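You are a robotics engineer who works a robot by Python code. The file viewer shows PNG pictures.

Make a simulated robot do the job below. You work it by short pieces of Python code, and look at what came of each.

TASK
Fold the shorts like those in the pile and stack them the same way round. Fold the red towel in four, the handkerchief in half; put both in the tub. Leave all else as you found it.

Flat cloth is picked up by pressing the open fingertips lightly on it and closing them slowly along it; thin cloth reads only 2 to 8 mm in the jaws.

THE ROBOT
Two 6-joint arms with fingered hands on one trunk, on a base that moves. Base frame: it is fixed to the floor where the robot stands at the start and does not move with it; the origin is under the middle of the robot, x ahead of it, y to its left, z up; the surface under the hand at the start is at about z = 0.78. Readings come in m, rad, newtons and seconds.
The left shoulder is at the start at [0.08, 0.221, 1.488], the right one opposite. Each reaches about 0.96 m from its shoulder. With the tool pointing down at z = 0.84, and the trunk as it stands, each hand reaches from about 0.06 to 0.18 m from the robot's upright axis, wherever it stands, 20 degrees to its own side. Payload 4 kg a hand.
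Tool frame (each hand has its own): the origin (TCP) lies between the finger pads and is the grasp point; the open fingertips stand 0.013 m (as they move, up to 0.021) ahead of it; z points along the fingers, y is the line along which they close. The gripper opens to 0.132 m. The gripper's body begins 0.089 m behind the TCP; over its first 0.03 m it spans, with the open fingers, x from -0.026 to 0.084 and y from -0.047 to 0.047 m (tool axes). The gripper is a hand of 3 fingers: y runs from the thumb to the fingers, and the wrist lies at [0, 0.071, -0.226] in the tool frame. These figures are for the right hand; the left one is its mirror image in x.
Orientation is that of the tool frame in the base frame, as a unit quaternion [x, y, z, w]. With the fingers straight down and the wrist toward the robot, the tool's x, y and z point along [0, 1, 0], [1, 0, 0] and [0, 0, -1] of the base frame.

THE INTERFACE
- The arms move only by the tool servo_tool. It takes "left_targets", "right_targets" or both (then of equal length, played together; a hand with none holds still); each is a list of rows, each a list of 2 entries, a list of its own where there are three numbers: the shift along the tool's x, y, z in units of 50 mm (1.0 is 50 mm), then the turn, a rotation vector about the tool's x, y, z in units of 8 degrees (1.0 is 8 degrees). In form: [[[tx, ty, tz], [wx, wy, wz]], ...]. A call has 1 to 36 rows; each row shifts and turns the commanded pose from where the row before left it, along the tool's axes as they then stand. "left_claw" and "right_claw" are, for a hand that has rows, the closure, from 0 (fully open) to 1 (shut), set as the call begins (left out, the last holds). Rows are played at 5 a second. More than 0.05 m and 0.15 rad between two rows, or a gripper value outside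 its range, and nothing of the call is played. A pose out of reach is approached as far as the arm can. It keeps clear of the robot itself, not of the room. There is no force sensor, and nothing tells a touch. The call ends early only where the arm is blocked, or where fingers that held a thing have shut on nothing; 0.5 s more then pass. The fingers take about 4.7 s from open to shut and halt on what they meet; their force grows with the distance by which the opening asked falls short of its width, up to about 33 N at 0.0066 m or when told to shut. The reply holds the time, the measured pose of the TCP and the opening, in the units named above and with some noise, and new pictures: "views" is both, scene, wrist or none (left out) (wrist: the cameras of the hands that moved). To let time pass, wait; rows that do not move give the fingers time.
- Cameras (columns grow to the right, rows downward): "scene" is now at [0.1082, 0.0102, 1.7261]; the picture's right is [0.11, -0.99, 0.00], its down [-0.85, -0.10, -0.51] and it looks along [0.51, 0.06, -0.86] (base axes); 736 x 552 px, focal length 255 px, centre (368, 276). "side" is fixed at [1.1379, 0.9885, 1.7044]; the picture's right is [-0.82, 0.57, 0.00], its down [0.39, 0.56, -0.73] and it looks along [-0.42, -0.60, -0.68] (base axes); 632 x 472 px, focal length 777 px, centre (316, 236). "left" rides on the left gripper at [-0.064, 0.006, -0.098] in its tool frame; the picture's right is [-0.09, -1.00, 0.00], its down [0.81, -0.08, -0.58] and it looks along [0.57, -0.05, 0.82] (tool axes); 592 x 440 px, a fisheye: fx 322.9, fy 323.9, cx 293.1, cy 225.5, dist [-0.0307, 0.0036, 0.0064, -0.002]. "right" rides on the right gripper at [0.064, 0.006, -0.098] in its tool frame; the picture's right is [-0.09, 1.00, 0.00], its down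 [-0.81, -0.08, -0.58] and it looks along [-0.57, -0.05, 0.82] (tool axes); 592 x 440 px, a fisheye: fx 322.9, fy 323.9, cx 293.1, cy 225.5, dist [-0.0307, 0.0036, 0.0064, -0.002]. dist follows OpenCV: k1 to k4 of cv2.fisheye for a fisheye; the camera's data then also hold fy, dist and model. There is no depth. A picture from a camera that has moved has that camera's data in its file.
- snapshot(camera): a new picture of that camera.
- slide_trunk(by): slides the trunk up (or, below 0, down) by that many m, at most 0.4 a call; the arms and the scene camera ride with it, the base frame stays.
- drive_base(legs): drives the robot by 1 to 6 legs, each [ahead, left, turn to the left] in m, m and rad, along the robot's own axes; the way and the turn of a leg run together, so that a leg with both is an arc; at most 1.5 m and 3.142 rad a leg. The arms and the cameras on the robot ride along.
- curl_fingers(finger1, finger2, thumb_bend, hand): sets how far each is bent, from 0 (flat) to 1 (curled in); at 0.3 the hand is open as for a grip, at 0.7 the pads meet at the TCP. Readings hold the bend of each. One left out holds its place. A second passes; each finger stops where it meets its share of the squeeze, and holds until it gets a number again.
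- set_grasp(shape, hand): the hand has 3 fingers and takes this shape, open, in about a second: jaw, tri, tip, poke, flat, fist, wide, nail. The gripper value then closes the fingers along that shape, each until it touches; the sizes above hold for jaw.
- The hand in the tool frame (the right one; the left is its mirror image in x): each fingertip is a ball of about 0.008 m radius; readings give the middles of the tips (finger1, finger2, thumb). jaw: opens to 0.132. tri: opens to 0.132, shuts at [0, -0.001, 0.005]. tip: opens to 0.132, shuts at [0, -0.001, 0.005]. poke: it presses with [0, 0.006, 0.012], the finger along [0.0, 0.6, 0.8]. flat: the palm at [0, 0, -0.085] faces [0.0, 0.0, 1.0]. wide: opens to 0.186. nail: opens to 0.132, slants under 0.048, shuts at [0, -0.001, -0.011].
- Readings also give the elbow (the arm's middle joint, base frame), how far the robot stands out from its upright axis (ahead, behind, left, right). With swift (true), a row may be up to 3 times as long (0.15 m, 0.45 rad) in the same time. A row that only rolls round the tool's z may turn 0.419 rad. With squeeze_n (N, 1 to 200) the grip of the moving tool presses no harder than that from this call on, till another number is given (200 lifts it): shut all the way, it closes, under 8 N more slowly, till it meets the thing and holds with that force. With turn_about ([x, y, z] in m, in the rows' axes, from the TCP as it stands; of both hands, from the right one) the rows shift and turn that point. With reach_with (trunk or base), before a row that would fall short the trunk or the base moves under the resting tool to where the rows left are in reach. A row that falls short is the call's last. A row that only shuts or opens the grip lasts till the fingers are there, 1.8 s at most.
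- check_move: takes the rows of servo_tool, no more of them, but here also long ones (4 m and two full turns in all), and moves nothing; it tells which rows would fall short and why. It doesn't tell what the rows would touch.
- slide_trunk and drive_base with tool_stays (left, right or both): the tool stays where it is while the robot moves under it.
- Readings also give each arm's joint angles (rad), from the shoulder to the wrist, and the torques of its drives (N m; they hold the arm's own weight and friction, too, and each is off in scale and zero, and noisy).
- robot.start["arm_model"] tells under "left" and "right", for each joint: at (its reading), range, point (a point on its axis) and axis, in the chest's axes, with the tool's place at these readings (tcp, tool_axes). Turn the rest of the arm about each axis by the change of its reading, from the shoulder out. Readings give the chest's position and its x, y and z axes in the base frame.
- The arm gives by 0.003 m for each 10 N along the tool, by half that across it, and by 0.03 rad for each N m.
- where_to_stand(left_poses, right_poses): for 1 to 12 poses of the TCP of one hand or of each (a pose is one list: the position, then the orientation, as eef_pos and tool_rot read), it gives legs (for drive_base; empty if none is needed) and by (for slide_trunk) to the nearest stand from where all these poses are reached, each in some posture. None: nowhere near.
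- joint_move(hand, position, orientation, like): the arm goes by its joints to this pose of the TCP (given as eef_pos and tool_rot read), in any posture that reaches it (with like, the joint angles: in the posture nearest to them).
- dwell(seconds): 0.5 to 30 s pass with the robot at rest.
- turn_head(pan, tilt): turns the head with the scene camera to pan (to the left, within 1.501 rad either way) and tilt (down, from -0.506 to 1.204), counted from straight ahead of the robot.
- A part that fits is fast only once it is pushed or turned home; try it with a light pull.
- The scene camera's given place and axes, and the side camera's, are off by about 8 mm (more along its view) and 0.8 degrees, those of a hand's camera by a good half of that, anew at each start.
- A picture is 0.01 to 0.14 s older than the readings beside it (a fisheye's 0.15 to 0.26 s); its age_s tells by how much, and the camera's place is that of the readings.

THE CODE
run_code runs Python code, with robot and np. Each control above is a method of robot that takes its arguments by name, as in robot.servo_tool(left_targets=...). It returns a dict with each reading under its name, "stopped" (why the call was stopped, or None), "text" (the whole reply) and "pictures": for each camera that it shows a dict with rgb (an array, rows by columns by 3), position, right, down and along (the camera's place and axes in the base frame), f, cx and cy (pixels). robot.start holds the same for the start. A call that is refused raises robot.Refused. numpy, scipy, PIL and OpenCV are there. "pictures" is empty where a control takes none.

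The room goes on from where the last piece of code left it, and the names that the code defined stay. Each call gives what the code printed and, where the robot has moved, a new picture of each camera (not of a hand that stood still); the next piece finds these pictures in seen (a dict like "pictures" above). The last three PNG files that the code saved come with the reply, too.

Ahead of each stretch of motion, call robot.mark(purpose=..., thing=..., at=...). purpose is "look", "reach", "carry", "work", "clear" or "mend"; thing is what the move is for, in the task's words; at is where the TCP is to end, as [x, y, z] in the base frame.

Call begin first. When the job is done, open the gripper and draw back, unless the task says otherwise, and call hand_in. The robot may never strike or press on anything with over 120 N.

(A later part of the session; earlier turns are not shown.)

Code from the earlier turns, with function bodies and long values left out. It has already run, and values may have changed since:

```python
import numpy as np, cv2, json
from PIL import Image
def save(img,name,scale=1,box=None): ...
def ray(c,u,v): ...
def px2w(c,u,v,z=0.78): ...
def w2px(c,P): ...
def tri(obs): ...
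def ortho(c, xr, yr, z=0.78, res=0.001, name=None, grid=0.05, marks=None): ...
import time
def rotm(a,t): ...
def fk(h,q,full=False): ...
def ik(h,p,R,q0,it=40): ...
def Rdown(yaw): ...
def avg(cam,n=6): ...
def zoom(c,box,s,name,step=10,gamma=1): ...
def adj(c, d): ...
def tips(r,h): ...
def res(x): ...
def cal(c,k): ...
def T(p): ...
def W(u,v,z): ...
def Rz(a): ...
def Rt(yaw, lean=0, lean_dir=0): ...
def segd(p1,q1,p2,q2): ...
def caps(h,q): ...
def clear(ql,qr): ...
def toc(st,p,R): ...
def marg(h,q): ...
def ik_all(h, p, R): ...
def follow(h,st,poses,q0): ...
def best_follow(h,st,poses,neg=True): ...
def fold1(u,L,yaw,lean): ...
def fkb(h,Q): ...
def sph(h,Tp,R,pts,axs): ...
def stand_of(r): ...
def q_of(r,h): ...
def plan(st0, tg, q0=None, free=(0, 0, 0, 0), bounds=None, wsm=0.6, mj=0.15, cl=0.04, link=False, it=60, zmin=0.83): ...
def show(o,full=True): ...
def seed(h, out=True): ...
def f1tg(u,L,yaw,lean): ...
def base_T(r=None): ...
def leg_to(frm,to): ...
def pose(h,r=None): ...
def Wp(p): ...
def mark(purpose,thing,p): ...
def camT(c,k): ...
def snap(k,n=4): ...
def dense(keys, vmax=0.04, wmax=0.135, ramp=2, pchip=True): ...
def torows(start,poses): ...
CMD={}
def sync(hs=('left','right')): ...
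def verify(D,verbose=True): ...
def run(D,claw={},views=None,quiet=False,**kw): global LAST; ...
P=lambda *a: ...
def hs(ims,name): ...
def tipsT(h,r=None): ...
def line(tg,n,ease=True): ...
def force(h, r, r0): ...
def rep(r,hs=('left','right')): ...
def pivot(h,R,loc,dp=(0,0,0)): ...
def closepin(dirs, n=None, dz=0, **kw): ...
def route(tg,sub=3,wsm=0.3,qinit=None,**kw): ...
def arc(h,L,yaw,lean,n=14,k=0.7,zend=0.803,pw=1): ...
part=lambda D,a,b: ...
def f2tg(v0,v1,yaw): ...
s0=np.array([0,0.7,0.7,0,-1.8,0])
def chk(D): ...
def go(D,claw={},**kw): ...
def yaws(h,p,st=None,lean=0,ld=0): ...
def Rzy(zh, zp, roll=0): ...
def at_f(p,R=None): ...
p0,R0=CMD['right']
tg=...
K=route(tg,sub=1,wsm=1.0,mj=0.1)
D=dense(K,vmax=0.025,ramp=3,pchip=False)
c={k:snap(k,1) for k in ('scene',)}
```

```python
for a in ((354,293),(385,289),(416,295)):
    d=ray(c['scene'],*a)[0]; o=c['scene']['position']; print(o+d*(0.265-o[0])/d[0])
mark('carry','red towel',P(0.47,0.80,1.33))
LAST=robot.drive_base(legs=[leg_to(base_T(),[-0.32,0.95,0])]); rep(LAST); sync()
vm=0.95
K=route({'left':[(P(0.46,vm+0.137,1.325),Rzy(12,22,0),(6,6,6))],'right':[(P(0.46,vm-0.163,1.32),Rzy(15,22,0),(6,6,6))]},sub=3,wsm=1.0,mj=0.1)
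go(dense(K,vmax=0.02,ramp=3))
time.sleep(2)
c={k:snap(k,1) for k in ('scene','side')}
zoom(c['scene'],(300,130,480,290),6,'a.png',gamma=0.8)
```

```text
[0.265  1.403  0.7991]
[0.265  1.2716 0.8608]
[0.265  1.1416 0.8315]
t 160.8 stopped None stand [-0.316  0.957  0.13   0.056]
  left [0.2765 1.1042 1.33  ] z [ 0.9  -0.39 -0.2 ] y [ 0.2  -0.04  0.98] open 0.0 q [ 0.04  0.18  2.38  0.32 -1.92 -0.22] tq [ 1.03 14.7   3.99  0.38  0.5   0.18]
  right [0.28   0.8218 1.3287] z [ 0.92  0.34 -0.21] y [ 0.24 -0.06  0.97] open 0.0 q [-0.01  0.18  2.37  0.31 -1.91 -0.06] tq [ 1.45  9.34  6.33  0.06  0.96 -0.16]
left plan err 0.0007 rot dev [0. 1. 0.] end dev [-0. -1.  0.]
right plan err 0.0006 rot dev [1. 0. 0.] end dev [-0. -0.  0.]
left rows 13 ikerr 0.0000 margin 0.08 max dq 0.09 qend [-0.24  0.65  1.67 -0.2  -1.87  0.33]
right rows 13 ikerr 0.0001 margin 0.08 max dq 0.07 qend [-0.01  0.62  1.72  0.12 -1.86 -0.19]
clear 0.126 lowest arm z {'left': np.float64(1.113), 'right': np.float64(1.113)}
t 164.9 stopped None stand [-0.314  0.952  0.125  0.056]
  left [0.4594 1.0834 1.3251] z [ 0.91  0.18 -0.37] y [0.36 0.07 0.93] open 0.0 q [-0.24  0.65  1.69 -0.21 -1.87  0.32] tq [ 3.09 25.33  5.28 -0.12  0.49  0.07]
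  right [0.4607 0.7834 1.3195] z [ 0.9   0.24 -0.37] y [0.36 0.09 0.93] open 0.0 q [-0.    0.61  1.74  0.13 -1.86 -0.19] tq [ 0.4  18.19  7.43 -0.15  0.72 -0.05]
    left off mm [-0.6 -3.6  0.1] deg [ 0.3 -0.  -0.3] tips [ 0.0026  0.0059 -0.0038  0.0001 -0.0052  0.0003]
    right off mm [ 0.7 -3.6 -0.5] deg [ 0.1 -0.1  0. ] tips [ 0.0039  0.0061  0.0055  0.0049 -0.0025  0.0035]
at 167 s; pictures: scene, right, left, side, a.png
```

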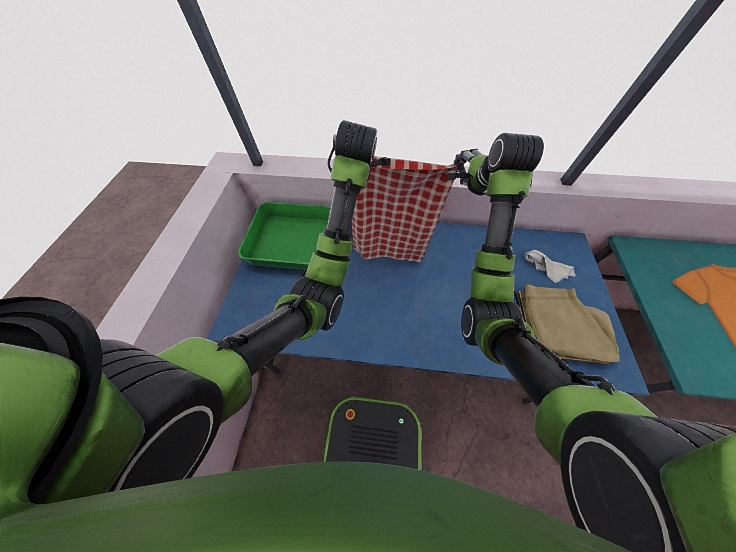

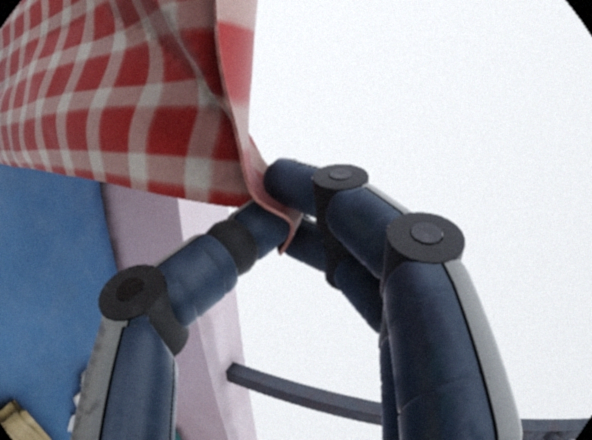

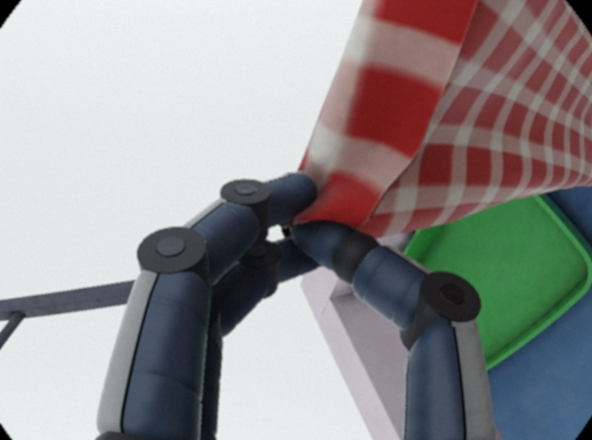

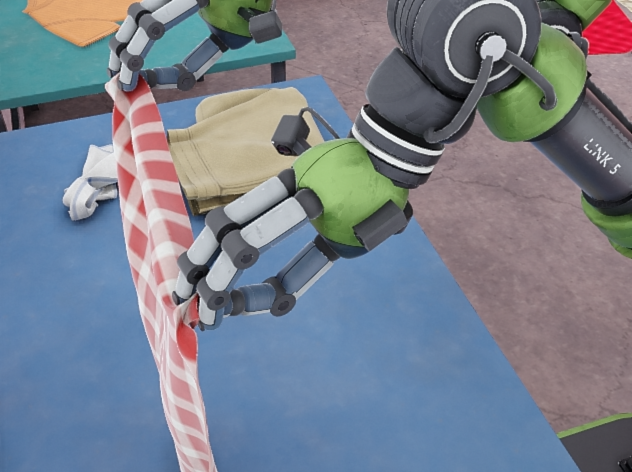

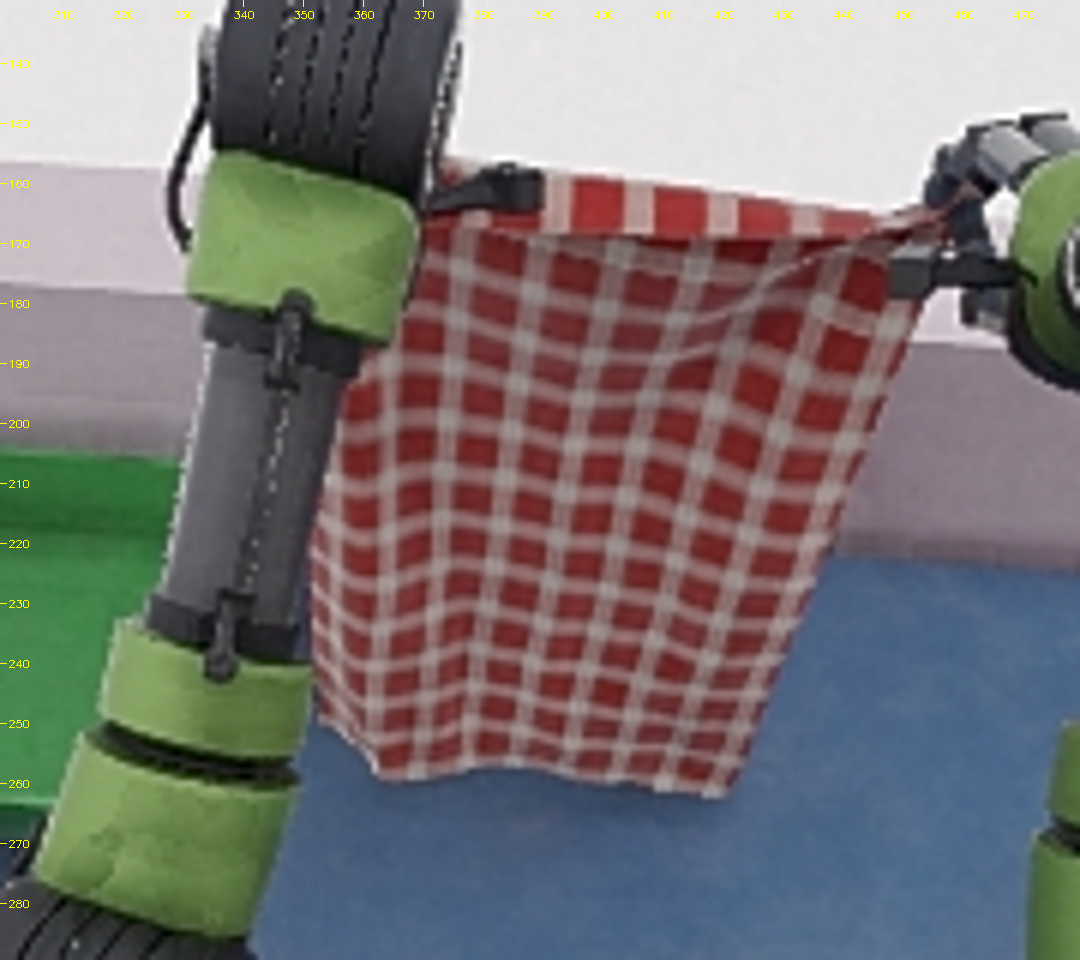

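```python
sync(); vL,vR=1.085,0.783
way=[(0.43,1.285,24),(0.34,1.215,27),(0.20,1.12,32),(0.06,1.035,38)]
K=route({'left':[(P(u,vL,z+0.003),Rzy(10,t,0),(3,3,3)) for u,z,t in way],'right':[(P(u,vR,z),Rzy(15,t,0),(3,3,3)) for u,z,t in way]},sub=1,wsm=1.0,mj=0.1)
mark('work','red towel',K['right'][-1][0])
go(dense(K,vmax=0.026,ramp=2))
c={k:snap(k,3) for k in ('scene','side')}
hs([ortho(c['scene'],(0.0,0.6),(0.7,1.22),z=0.783,res=0.0007),ortho(c['side'],(0.0,0.6),(0.7,1.1),z=0.783,res=0.0007)],'a.png')
```

```text
left plan err 0.0002 rot dev [7. 5. 1.] end dev [ 7. -5. -1.]
right plan err 0.0 rot dev [3. 1. 0.] end dev [3. 1. 0.]
left rows 22 ikerr 0.0001 margin 0.07 max dq 0.06 qend [-0.44 -0.47  2.32  0.02 -1.73  0.55]
right rows 22 ikerr 0.0000 margin 0.07 max dq 0.06 qend [-0.08 -0.56  2.34  0.05 -1.62 -0.19]
clear 0.128 lowest arm z {'left': np.float64(1.081), 'right': np.float64(1.072)}
t 173.4 stopped None stand [-0.319  0.952  0.125  0.056]
  left [0.0597 1.0832 1.0381] z [ 0.71  0.03 -0.7 ] y [0.69 0.14 0.71] open 0.0 q [-0.44 -0.46  2.3   0.02 -1.73  0.56] tq [ 1.97 -0.02  5.25  0.08  0.29  0.09]
  right [0.0593 0.7842 1.036 ] z [ 0.73  0.22 -0.65] y [0.63 0.16 0.76] open 0.0 q [-0.08 -0.55  2.33  0.05 -1.62 -0.18] tq [ 0.72 -0.2   8.33 -0.03  0.51 -0.1 ]
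    left off mm [-0.3 -1.8  0.1] deg [-0.2  0.3  0.4] tips [ 0.0026  0.0059 -0.0038  0.0001 -0.0052  0.0003]
    right off mm [-0.7  1.2  1. ] deg [0.  0.2 0.1] tips [ 0.0039  0.0061  0.0055  0.0049 -0.0024  0.0026]
at 173 s; pictures: scene, right, left, side, a.png
```

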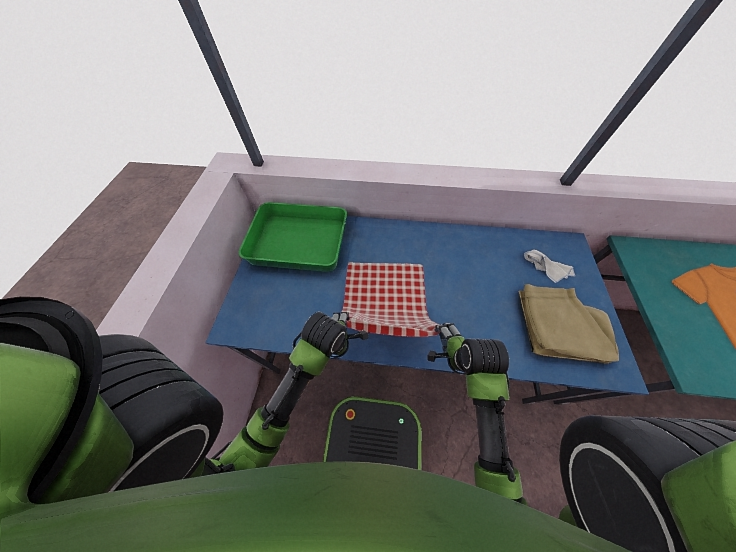

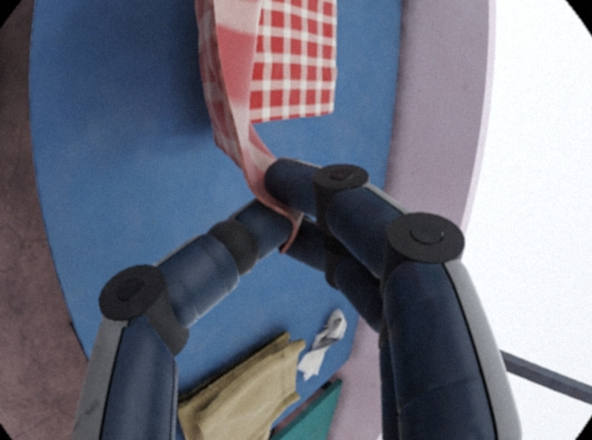

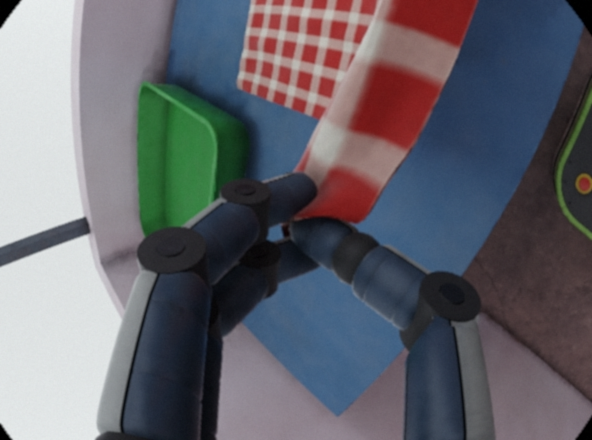

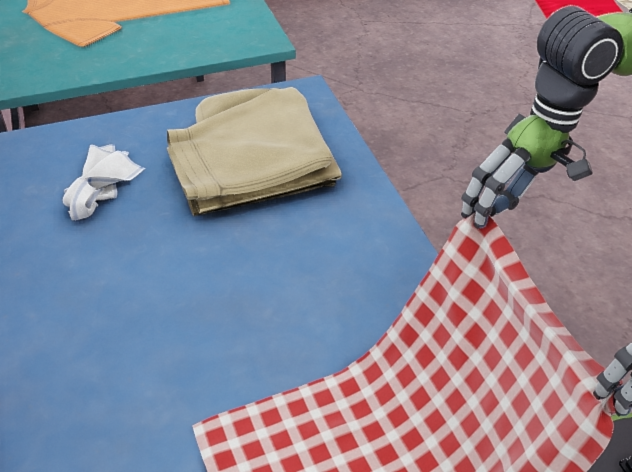

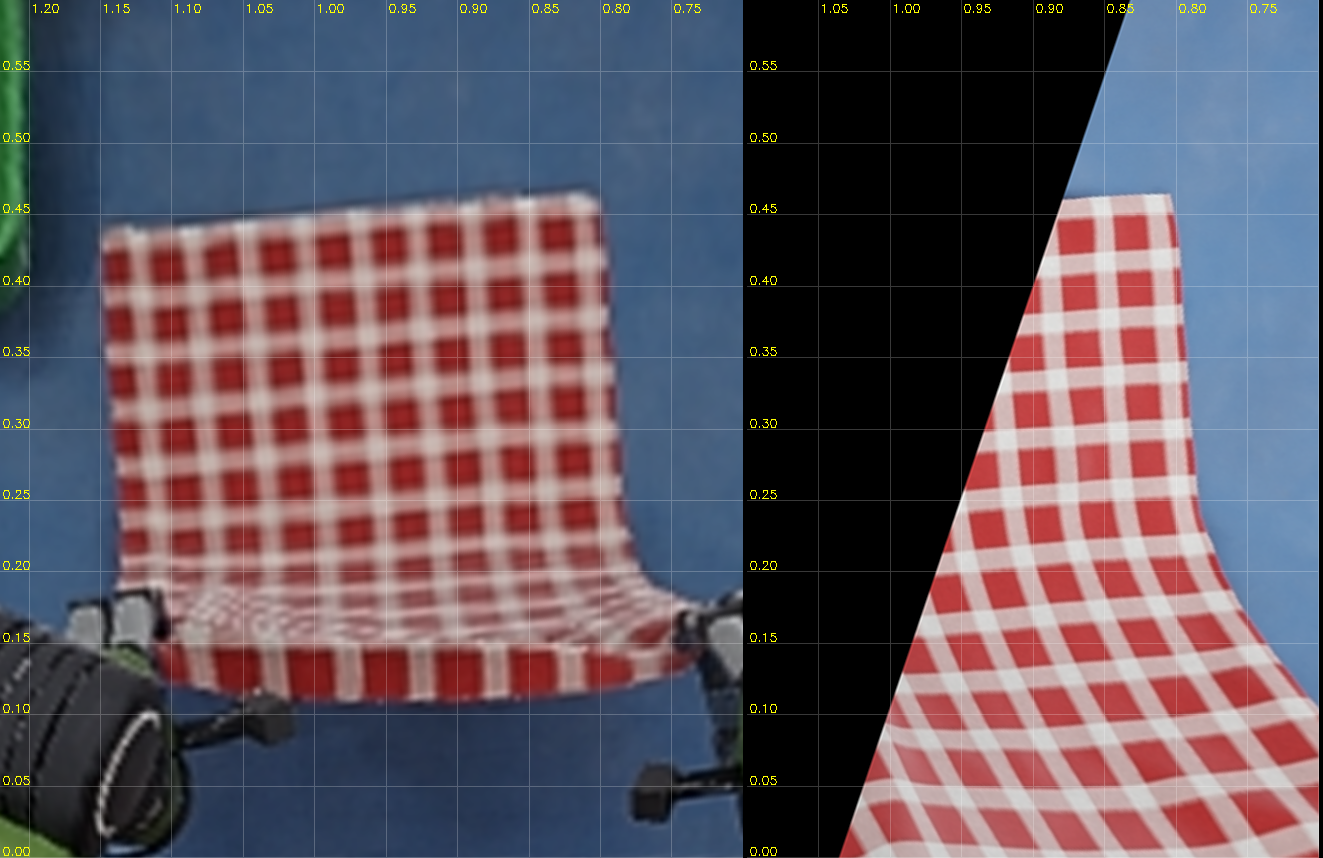

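```python
eL,eR=P(0.421,1.107,0.803),P(0.453,0.816,0.803)
def ztg(p0,e,yaw0,yaw1):
    return [(P(0.26,p0,0.945),Rzy(yaw0,42,0),(1,2,2)),(P(e[0]-0.09,e[1],0.90),Rt(yaw1,22,yaw1),(1,3,3)),(e,Rt(yaw1,0,0),(3,8,3))]
o=plan((-0.125,0.96,0,-0.035),{'left':ztg(1.085,eL,10,4),'right':ztg(0.783,eR,15,10)},{'left':s0,'right':s0},free=(1,1,0,1),bounds=[(-0.6,-0.115),(0.3,1.2),(-50,50),(-0.3,0.09)],it=80,wsm=0.3,mj=0.13); show(o)
```

```text
cost 7.99 stand [-0.112  1.127  0.     0.097] clear 0.116
  left err 0.0015 margin 0.12
      [0.261 1.085 0.944] [ 51. -83. -14.] [-0.14  0.47  0.28  0.86 -1.89 -0.94]
      [0.331 1.107 0.9  ] [12. -0.  1.] [-0.54  0.26  1.13  0.3  -1.82  0.6 ]
      [0.42  1.107 0.804] [-30.  -4.  -2.] [-0.51  0.56  0.28  0.19 -0.97  0.48]
  right err 0.001 margin 0.12
      [0.26  0.783 0.945] [8. 0. 1.] [ 0.62 -0.33  1.85  0.01 -1.53 -0.88]
      [0.363 0.816 0.899] [36.  8. -4.] [ 0.16  0.7   0.28 -0.26 -1.89 -0.44]
      [0.452 0.816 0.804] [-24.  -1.  -1.] [ 0.19  0.57  0.28 -0.14 -1.11 -0.3 ]
at 173 s; pictures: none, as the robot has not moved
```

```python
def m1(h,st,p,R):
    s=[q for q in ik_all(h,*toc(st,p,R)) if q[5]<0]
    return ('%.2f(q4 %.2f)'%max((marg(h,q),q[3]) for q in s)) if s else '--'
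for dz in (0.0,-0.02,-0.04,-0.06):
    st=(-0.125,0.955,0,dz)
    print(dz,[[m1('left',st,eL,Rt(4,t,4)),m1('right',st,eR,Rt(10,t,10))] for t in (0,8,15)])
```

```text
0.0 [['0.15(q4 0.58)', '--'], ['0.15(q4 0.89)', '0.24(q4 0.63)'], ['0.21(q4 1.06)', '0.26(q4 0.88)']]
-0.02 [['0.05(q4 0.74)', '--'], ['0.07(q4 0.99)', '0.14(q4 0.78)'], ['0.14(q4 1.15)', '0.18(q4 0.98)']]
-0.04 [['--', '0.08(q4 0.55)'], ['0.00(q4 1.08)', '0.06(q4 0.89)'], ['0.07(q4 1.23)', '0.11(q4 1.07)']]
-0.06 [['--', '--'], ['--', '--'], ['0.01(q4 1.30)', '0.05(q4 1.15)']]
at 173 s; pictures: none, as the robot has not moved
```

```python
mark('work','red towel',eR)
LAST=robot.slide_trunk(by=-0.056)
LAST=robot.drive_base(legs=[leg_to(base_T(),[-0.125,0.958,0])]); rep(LAST); sync()
c={k:snap(k,3) for k in ('scene','side')}
hs([ortho(c['scene'],(0.0,0.6),(0.7,1.22),z=0.783,res=0.0007),ortho(c['side'],(0.0,0.6),(0.7,1.1),z=0.783,res=0.0007)],'a.png')
K=route({'left':[(eL+P(-0.085,-0.004,0.10),Rt(6,30,6),(2,3,3)),(eL+P(-0.018,0,0.025),Rt(4,9,4),(6,8,8))],'right':[(eR+P(-0.095,-0.007,0.10),Rt(12,30,12),(2,3,3)),(eR+P(-0.018,0,0.025),Rt(10,9,10),(6,8,8))]},sub=2,wsm=1.0,mj=0.08)
go(dense(K,vmax=0.02))
c={k:snap(k,3) for k in ('scene','side')}
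hs([ortho(c['scene'],(0.1,0.6),(0.7,1.22),z=0.785,res=0.0006),ortho(c['side'],(0.1,0.6),(0.7,1.05),z=0.785,res=0.0006)],'b.png')
```

```text
t 177.1 stopped None stand [-0.121  0.954 -0.18   0.001]
  left [0.2576 1.0836 0.982 ] z [ 0.71  0.03 -0.7 ] y [0.7  0.13 0.71] open 0.0 q [-0.44 -0.46  2.3   0.02 -1.73  0.56] tq [ 2.45 -0.03  6.08  0.21  0.19  0.14]
  right [0.2559 0.784  0.9796] z [ 0.73  0.21 -0.65] y [0.63 0.16 0.76] open 0.0 q [-0.08 -0.55  2.33  0.05 -1.62 -0.18] tq [ 0.21 -0.32  8.45 -0.05  0.31 -0.12]
left plan err 0.0002 rot dev [4. 0. 1.] end dev [-4. -0. -0.]
right plan err 0.0001 rot dev [3. 1. 0.] end dev [-2.  0. -0.]
left rows 14 ikerr 0.0002 margin 0.06 max dq 0.14 qend [-0.14  0.26  1.22  0.11 -1.94  0.23]
right rows 14 ikerr 0.0001 margin 0.06 max dq 0.18 qend [-0.17  0.4   1.   -0.   -1.92 -0.  ]
clear 0.110 lowest arm z {'left': np.float64(0.902), 'right': np.float64(0.903)}
t 181.1 stopped None stand [-0.12   0.955 -0.18   0.001]
  left [0.4019 1.107  0.829 ] z [ 0.22  0.01 -0.98] y [0.97 0.07 0.22] open 0.0 q [-0.14  0.25  1.23  0.11 -1.94  0.23] tq [ 2.45 17.57  4.72  0.24 -0.15  0.07]
  right [0.4337 0.8161 0.8289] z [ 0.18  0.03 -0.98] y [0.97 0.17 0.18] open 0.0 q [-0.18  0.39  1.02 -0.   -1.92  0.  ] tq [ 0.77 14.77  6.95 -0.1  -0.18 -0.22]
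    left off mm [-1.1 -0.   1. ] deg [-0.1 -0.1 -0. ] tips [ 0.0026  0.0059 -0.0038  0.0001 -0.0042 -0.0006]
    right off mm [-1.3  0.1  0.9] deg [-0.1  0.  -0.2] tips [ 0.0039  0.0061  0.0039  0.005  -0.0015  0.0033]
at 182 s; pictures: scene, right, left, side, a.png, b.png
```

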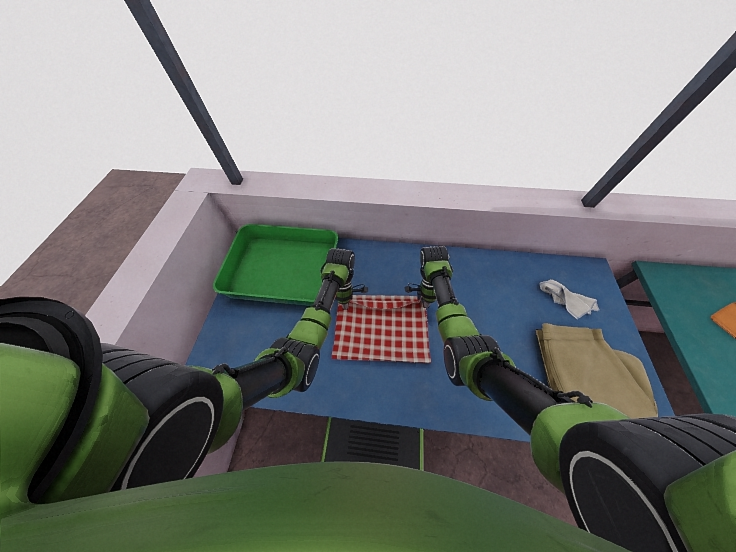

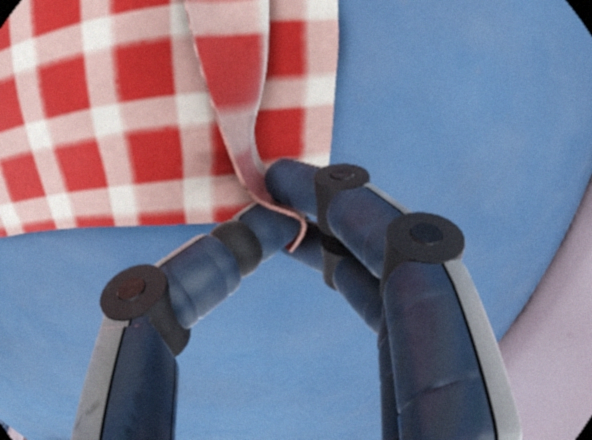

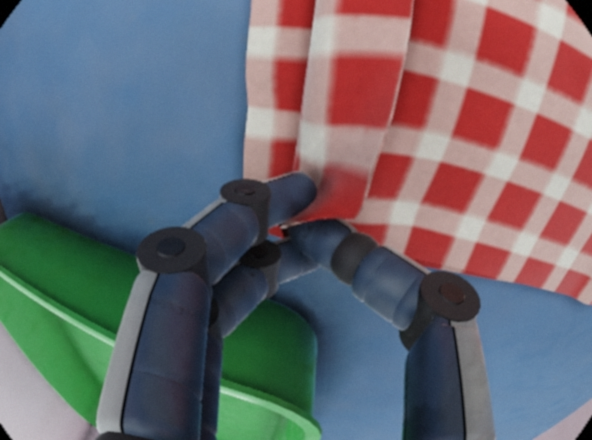

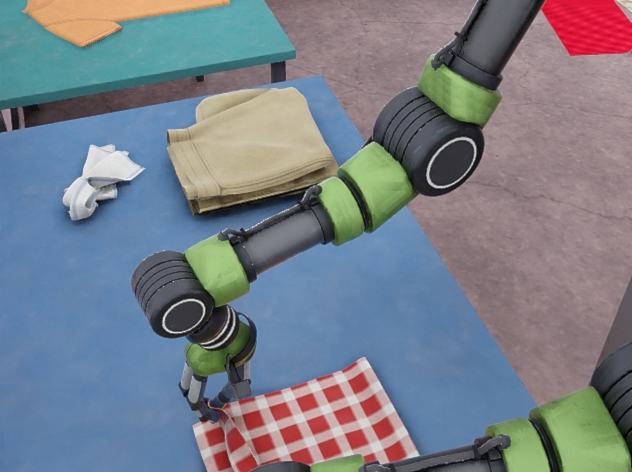

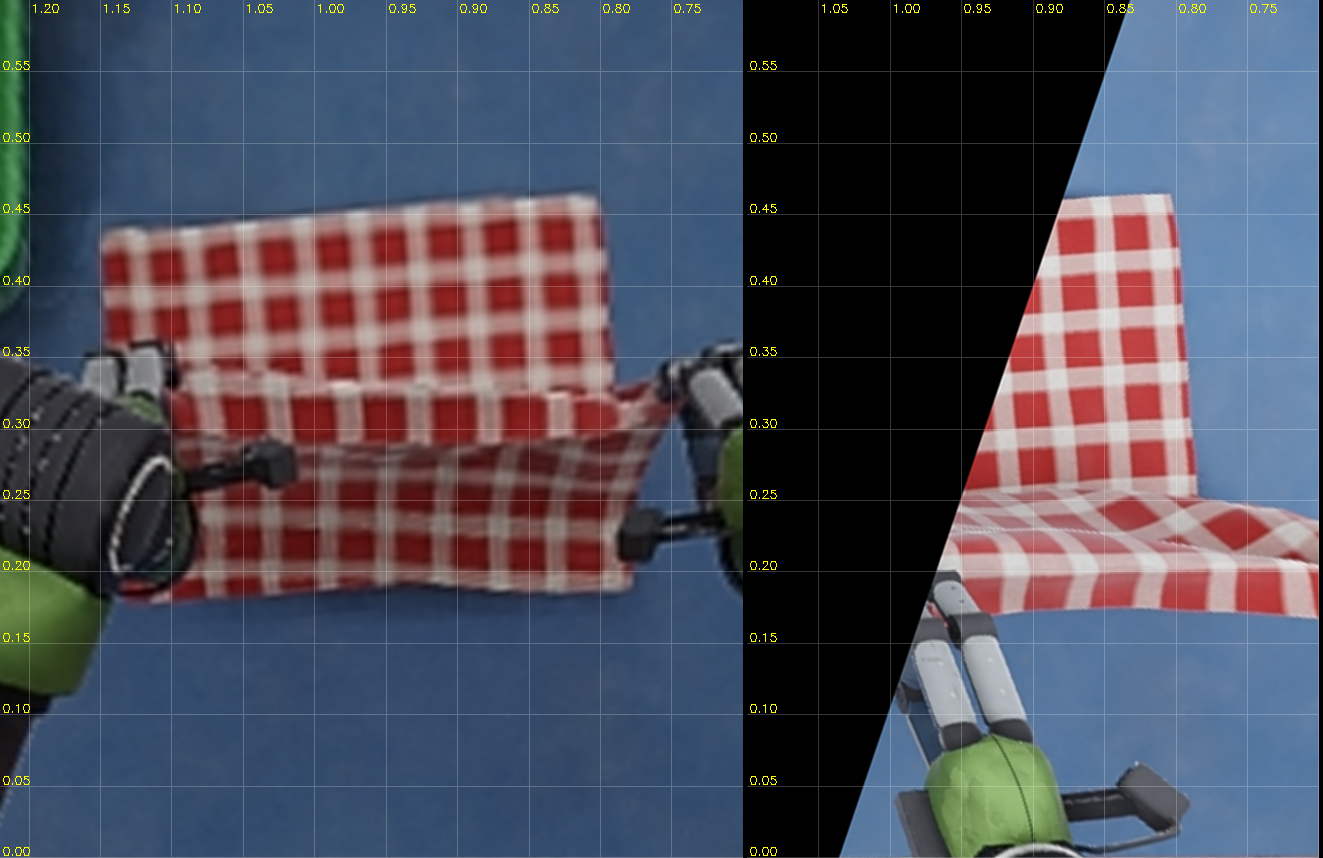

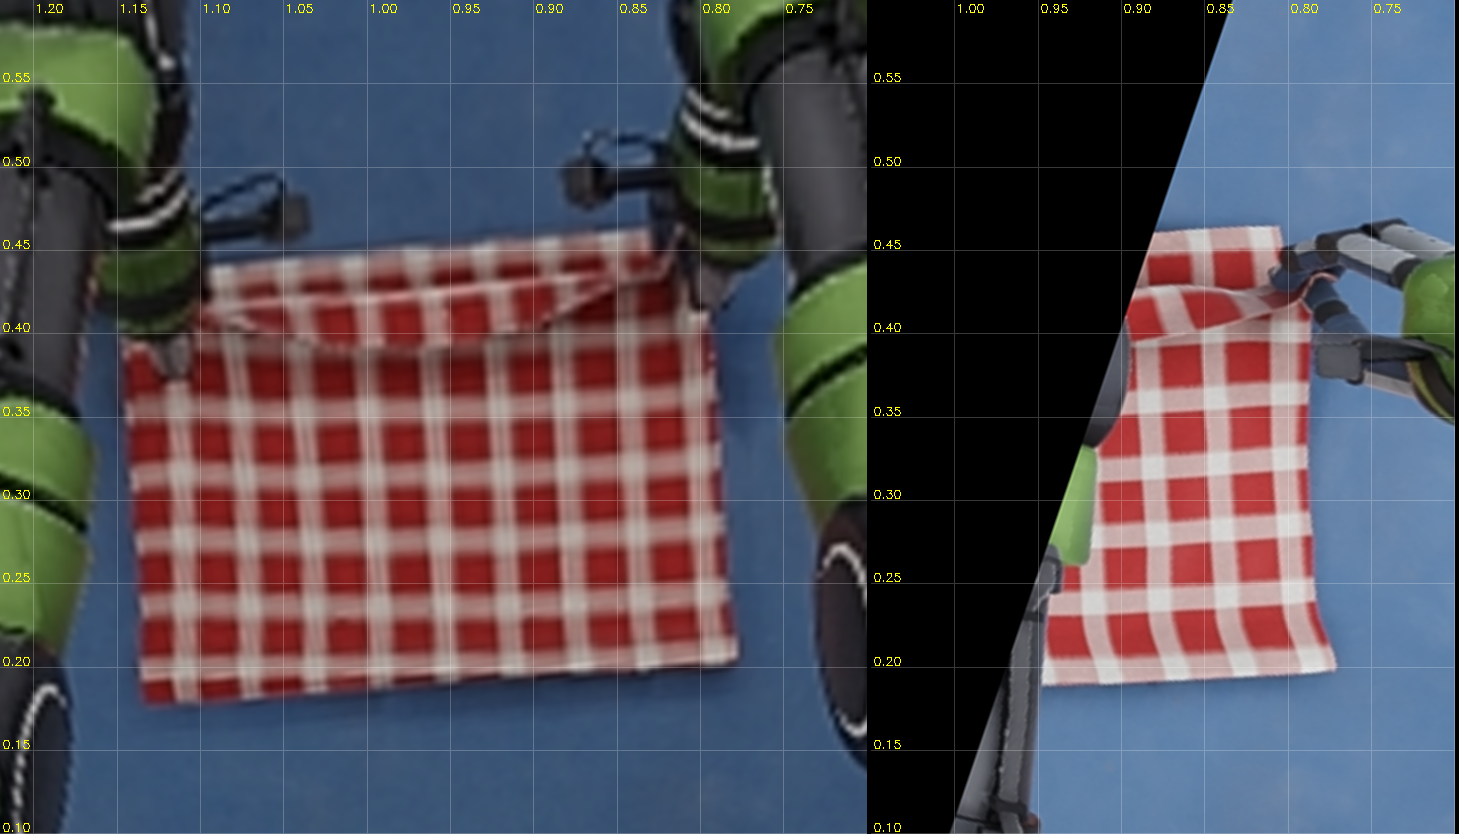

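```python
c={k:snap(k,3) for k in ('left','right')}
hs([ortho(c['left'],(0.26,0.5),(0.98,1.2),z=0.786,res=0.00035,grid=0.02,marks=tipsT('left')),ortho(c['right'],(0.26,0.5),(0.75,0.97),z=0.786,res=0.00035,grid=0.02,marks=tipsT('right'))],'b.png')
```

```text
at 183 s; pictures: b.png
```

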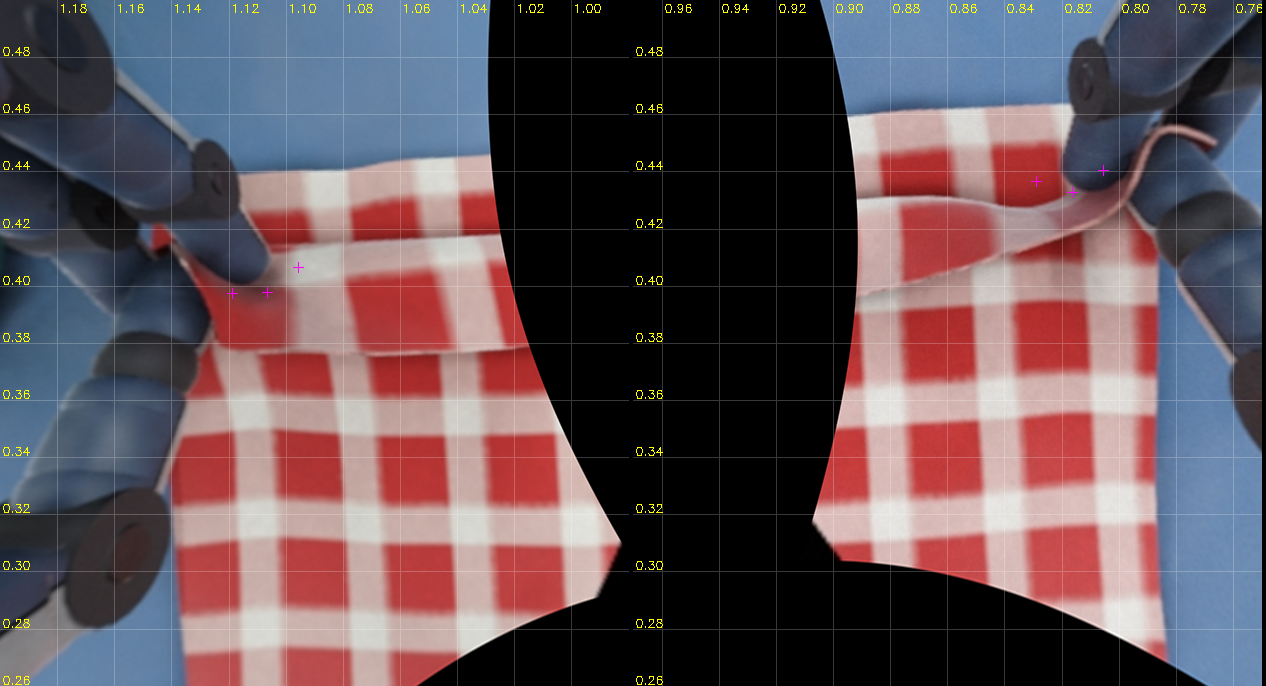

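```python
sync()
wayL=[(0.31,1.103,0.92,30),(0.215,1.098,1.005,45),(0.155,1.095,0.98,48),(0.22,1.098,0.965,42),(0.30,1.103,0.89,27),(0.368,1.107,0.825,13)]
wayR=[(0.34,0.810,0.92,30),(0.24,0.804,1.015,45),(0.18,0.80,0.995,48),(0.26,0.805,0.975,42),(0.345,0.811,0.895,27),(0.418,0.817,0.825,11)]
K=route({'left':[(P(u,v,z),Rt(6,t,6),(1.5,3,3)) for u,v,z,t in wayL],'right':[(P(u,v,z),Rt(10,t,10),(1.5,3,3)) for u,v,z,t in wayR]},sub=1,wsm=0.7,mj=0.08)
D=dense(K,vmax=0.026); verify(D); print(chk(D), min(np.linalg.norm(a[0]-b[0]) for a,b in zip(D['left'],D['right'])),max(np.linalg.norm(a[0]-b[0]) for a,b in zip(D['left'],D['right'])))
```

```text
left plan err 0.0026 rot dev [17.  7.  8.] end dev [-6. -0. -0.]
right plan err 0.001 rot dev [17. 16.  5.] end dev [-9. -0.  0.]
left rows 27 ikerr 0.0002 margin -0.02 max dq 0.17 qend [-0.17  0.08  1.44  0.1  -1.87  0.29]
right rows 27 ikerr 0.0002 margin -0.03 max dq 0.32 qend [-0.18  0.22  1.26  0.   -1.83  0.01]
clear 0.110 lowest arm z {'left': np.float64(0.896), 'right': np.float64(0.895)}
True 0.2927373391493077 0.29639710088959126
at 183 s; pictures: scene, side
```

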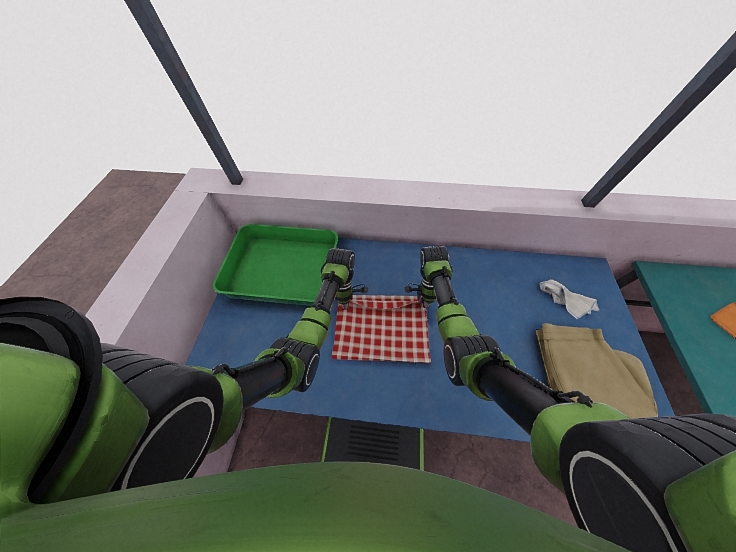

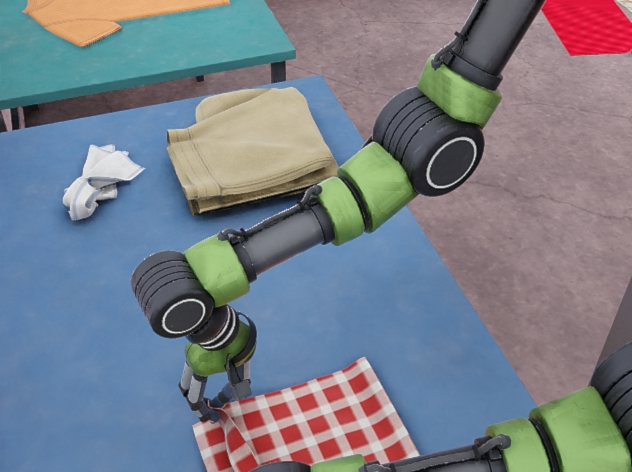

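```python
mark('mend','red towel',K['right'][-1][0])
go(D)
c={k:snap(k,3) for k in ('left','right','scene')}
hs([ortho(c['left'],(0.26,0.5),(0.98,1.2),z=0.786,res=0.00035,grid=0.02,marks=tipsT('left')),ortho(c['right'],(0.26,0.5),(0.75,0.97),z=0.786,res=0.00035,grid=0.02,marks=tipsT('right'))],'b.png')
ortho(c['scene'],(0.1,0.55),(0.72,1.22),z=0.785,res=0.0006,name='a.png')
```

```text
left rows 27 ikerr 0.0002 margin -0.02 max dq 0.17 qend [-0.17  0.08  1.44  0.1  -1.87  0.29]
right rows 27 ikerr 0.0002 margin -0.03 max dq 0.32 qend [-0.18  0.22  1.26  0.   -1.83  0.01]
clear 0.110 lowest arm z {'left': np.float64(0.896), 'right': np.float64(0.895)}
t 190.2 stopped None stand [-0.121  0.955 -0.18   0.001]
  left [0.3687 1.1059 0.8248] z [ 0.33  0.04 -0.94] y [0.94 0.1  0.33] open 0.0 q [-0.17  0.08  1.44  0.1  -1.86  0.3 ] tq [ 2.63 12.15  5.51  0.31 -0.24  0.01]
  right [0.4186 0.8171 0.8245] z [ 0.35  0.06 -0.94] y [0.92 0.17 0.35] open 0.0 q [-0.18  0.22  1.26  0.   -1.82  0.  ] tq [ 0.53 12.49  7.47 -0.11 -0.13 -0.14]
    left off mm [ 0.7 -1.1 -0.2] deg [ 0.1 -0.1  0. ] tips [ 0.0026  0.0059 -0.0038  0.0001 -0.0042 -0.0006]
    right off mm [ 0.6  0.1 -0.5] deg [ 0.1 -0.2  0.3] tips [ 0.0039  0.0061  0.005   0.0061 -0.0001  0.0017]
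at 190 s; pictures: scene, right, left, side, b.png, a.png
```

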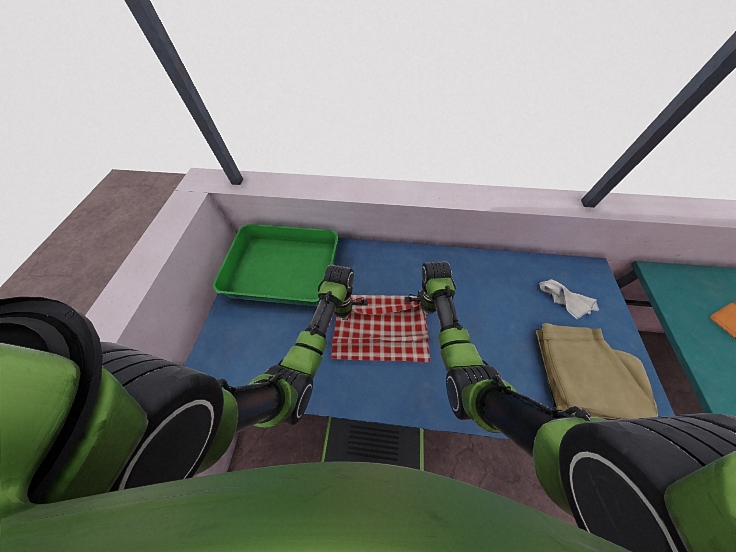

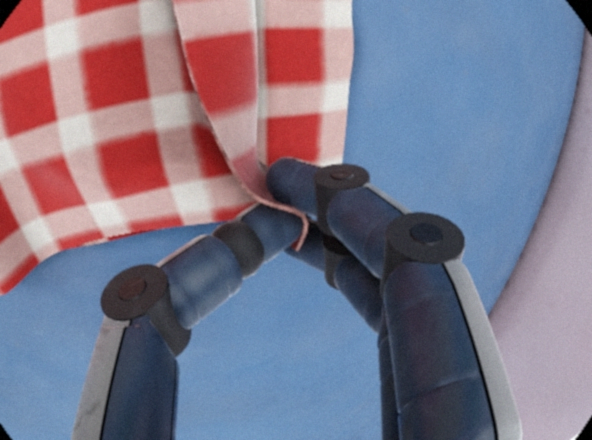

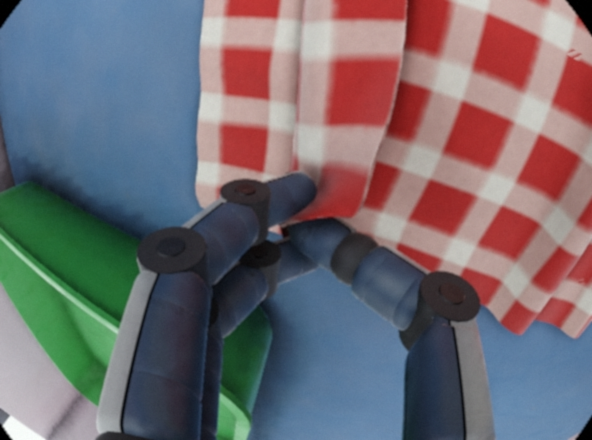

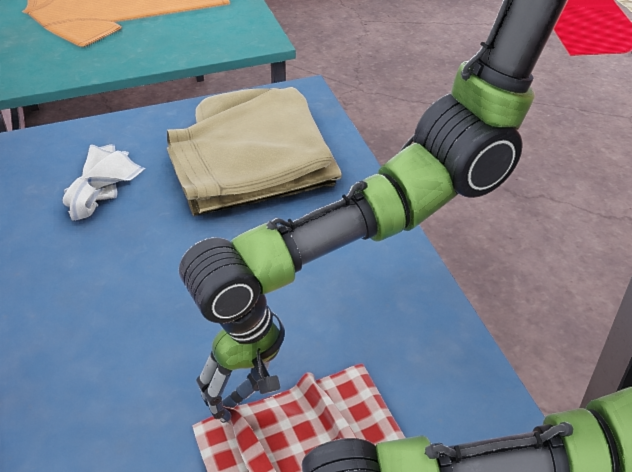

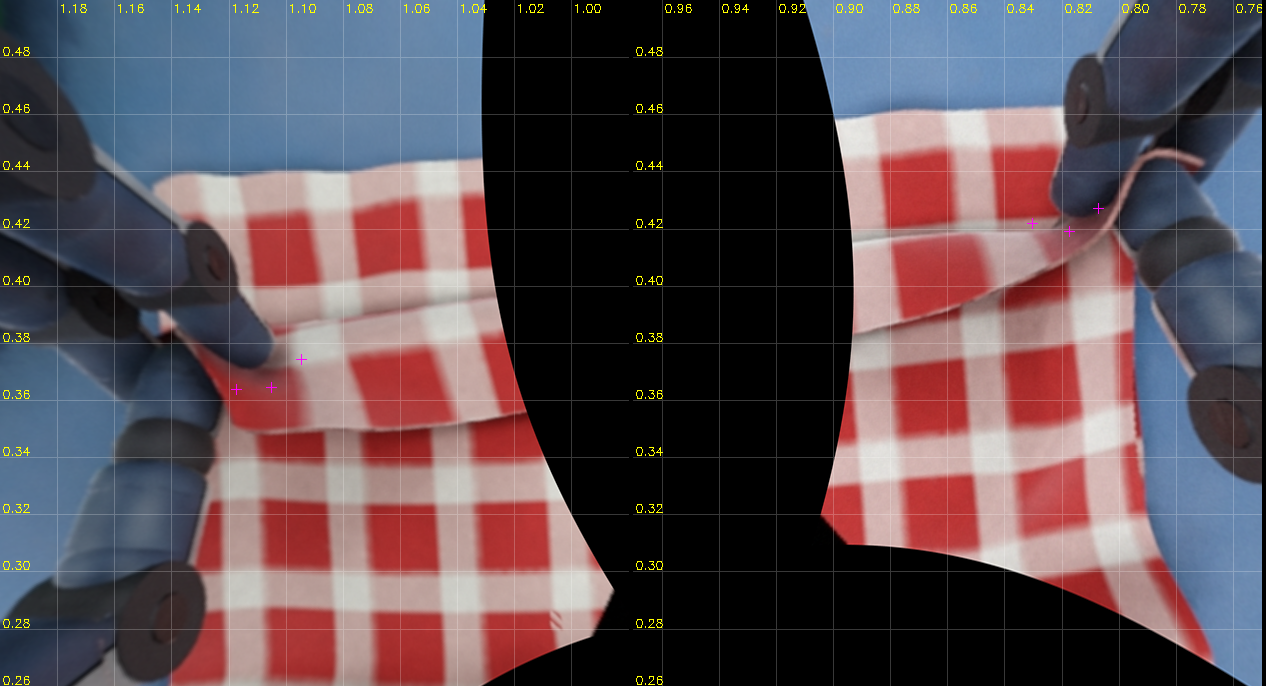

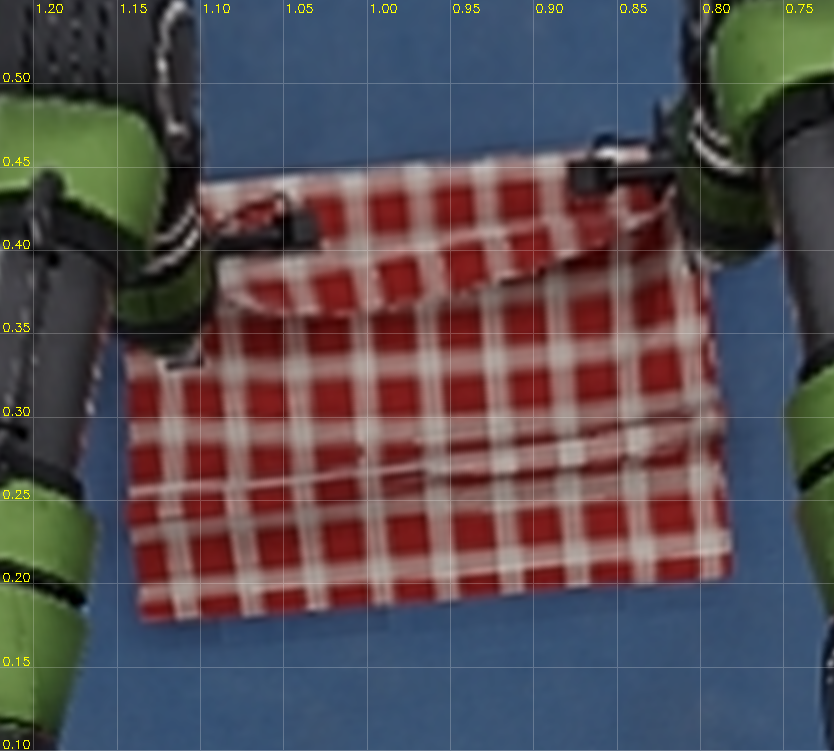

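```python
eL,eR=P(0.416,1.107,0.80),P(0.452,0.817,0.80)
mark('work','red towel',eR)
K={'left':[CMD['left'],(eL+P(-0.02,0,0.016),Rt(5,13,5)),(eL,Rt(4,8,4))],'right':[CMD['right'],(eR+P(-0.014,0,0.016),Rt(10,13,10)),(eR,Rt(10,8,10))]}
go(dense(K,vmax=0.012))
mark('clear','red towel',eR+P(0.04,0,0.05))
go(line({h:(CMD[h][0]+P(0.008,0,0.002),None) for h in ('left','right')},6,ease=False),{'left':0.72,'right':0.72})
c={k:snap(k,2) for k in ('scene',)}
ortho(c['scene'],(0.1,0.55),(0.72,1.22),z=0.785,res=0.0006,name='a.png')
```

```text
left rows 7 ikerr 0.0002 margin 0.10 max dq 0.11 qend [-0.13  0.39  0.92  0.11 -1.87  0.2 ]
right rows 7 ikerr 0.0001 margin 0.15 max dq 0.14 qend [-0.17  0.58  0.61 -0.   -1.76 -0.01]
clear 0.108 lowest arm z {'left': np.float64(0.877), 'right': np.float64(0.877)}
t 192.1 stopped None stand [-0.12   0.955 -0.18   0.001]
  left [0.416  1.1064 0.7999] z [ 0.14  0.01 -0.99] y [0.99 0.07 0.14] open 0.0 q [-0.13  0.39  0.93  0.11 -1.87  0.21] tq [ 2.72 20.57  4.44  0.23 -0.2   0.07]
  right [0.4529 0.8172 0.8003] z [ 0.14  0.03 -0.99] y [0.97 0.18 0.14] open 0.0 q [-0.17  0.57  0.64 -0.   -1.76 -0.01] tq [ 0.5  16.38  5.59 -0.2  -0.04 -0.09]
    left off mm [-0.  -0.6 -0.1] deg [0.  0.  0.2] tips [ 0.0026  0.0059 -0.0038  0.0001 -0.0042 -0.0006]
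    right off mm [0.9 0.2 0.3] deg [ 0.2 -0.3  0.3] tips [ 0.0039  0.0061  0.005   0.0061 -0.0001  0.0017]
left rows 6 ikerr 0.0000 margin 0.14 max dq 0.02 qend [-0.13  0.43  0.88  0.11 -1.86  0.2 ]
right rows 6 ikerr 0.0001 margin 0.26 max dq 0.03 qend [-0.17  0.62  0.55 -0.01 -1.73 -0.01]
clear 0.108 lowest arm z {'left': np.float64(0.878), 'right': np.float64(0.877)}
t 194.7 stopped None stand [-0.119  0.955 -0.18   0.001]
  left [0.4246 1.106  0.8011] z [ 0.14  0.01 -0.99] y [0.99 0.07 0.14] open 0.0363 q [-0.13  0.42  0.89  0.11 -1.86  0.21] tq [ 2.02 19.15  5.15  0.28 -0.28  0.08]
  right [0.4608 0.8168 0.8017] z [ 0.14  0.03 -0.99] y [0.97 0.18 0.14] open 0.0363 q [-0.17  0.6   0.58 -0.01 -1.74 -0.01] tq [ 1.19 16.6   6.76 -0.15 -0.43 -0.18]
    left off mm [ 0.6 -1.  -0.9] deg [0.  0.  0.2] tips [ 0.0258  0.0056  0.0261  0.0052 -0.0283  0.0044]
    right off mm [ 0.8 -0.2 -0.3] deg [ 0.2 -0.3  0.3] tips [ 0.0267  0.005   0.027   0.0047 -0.0271  0.0042]
at 195 s; pictures: scene, right, left, side, a.png
```

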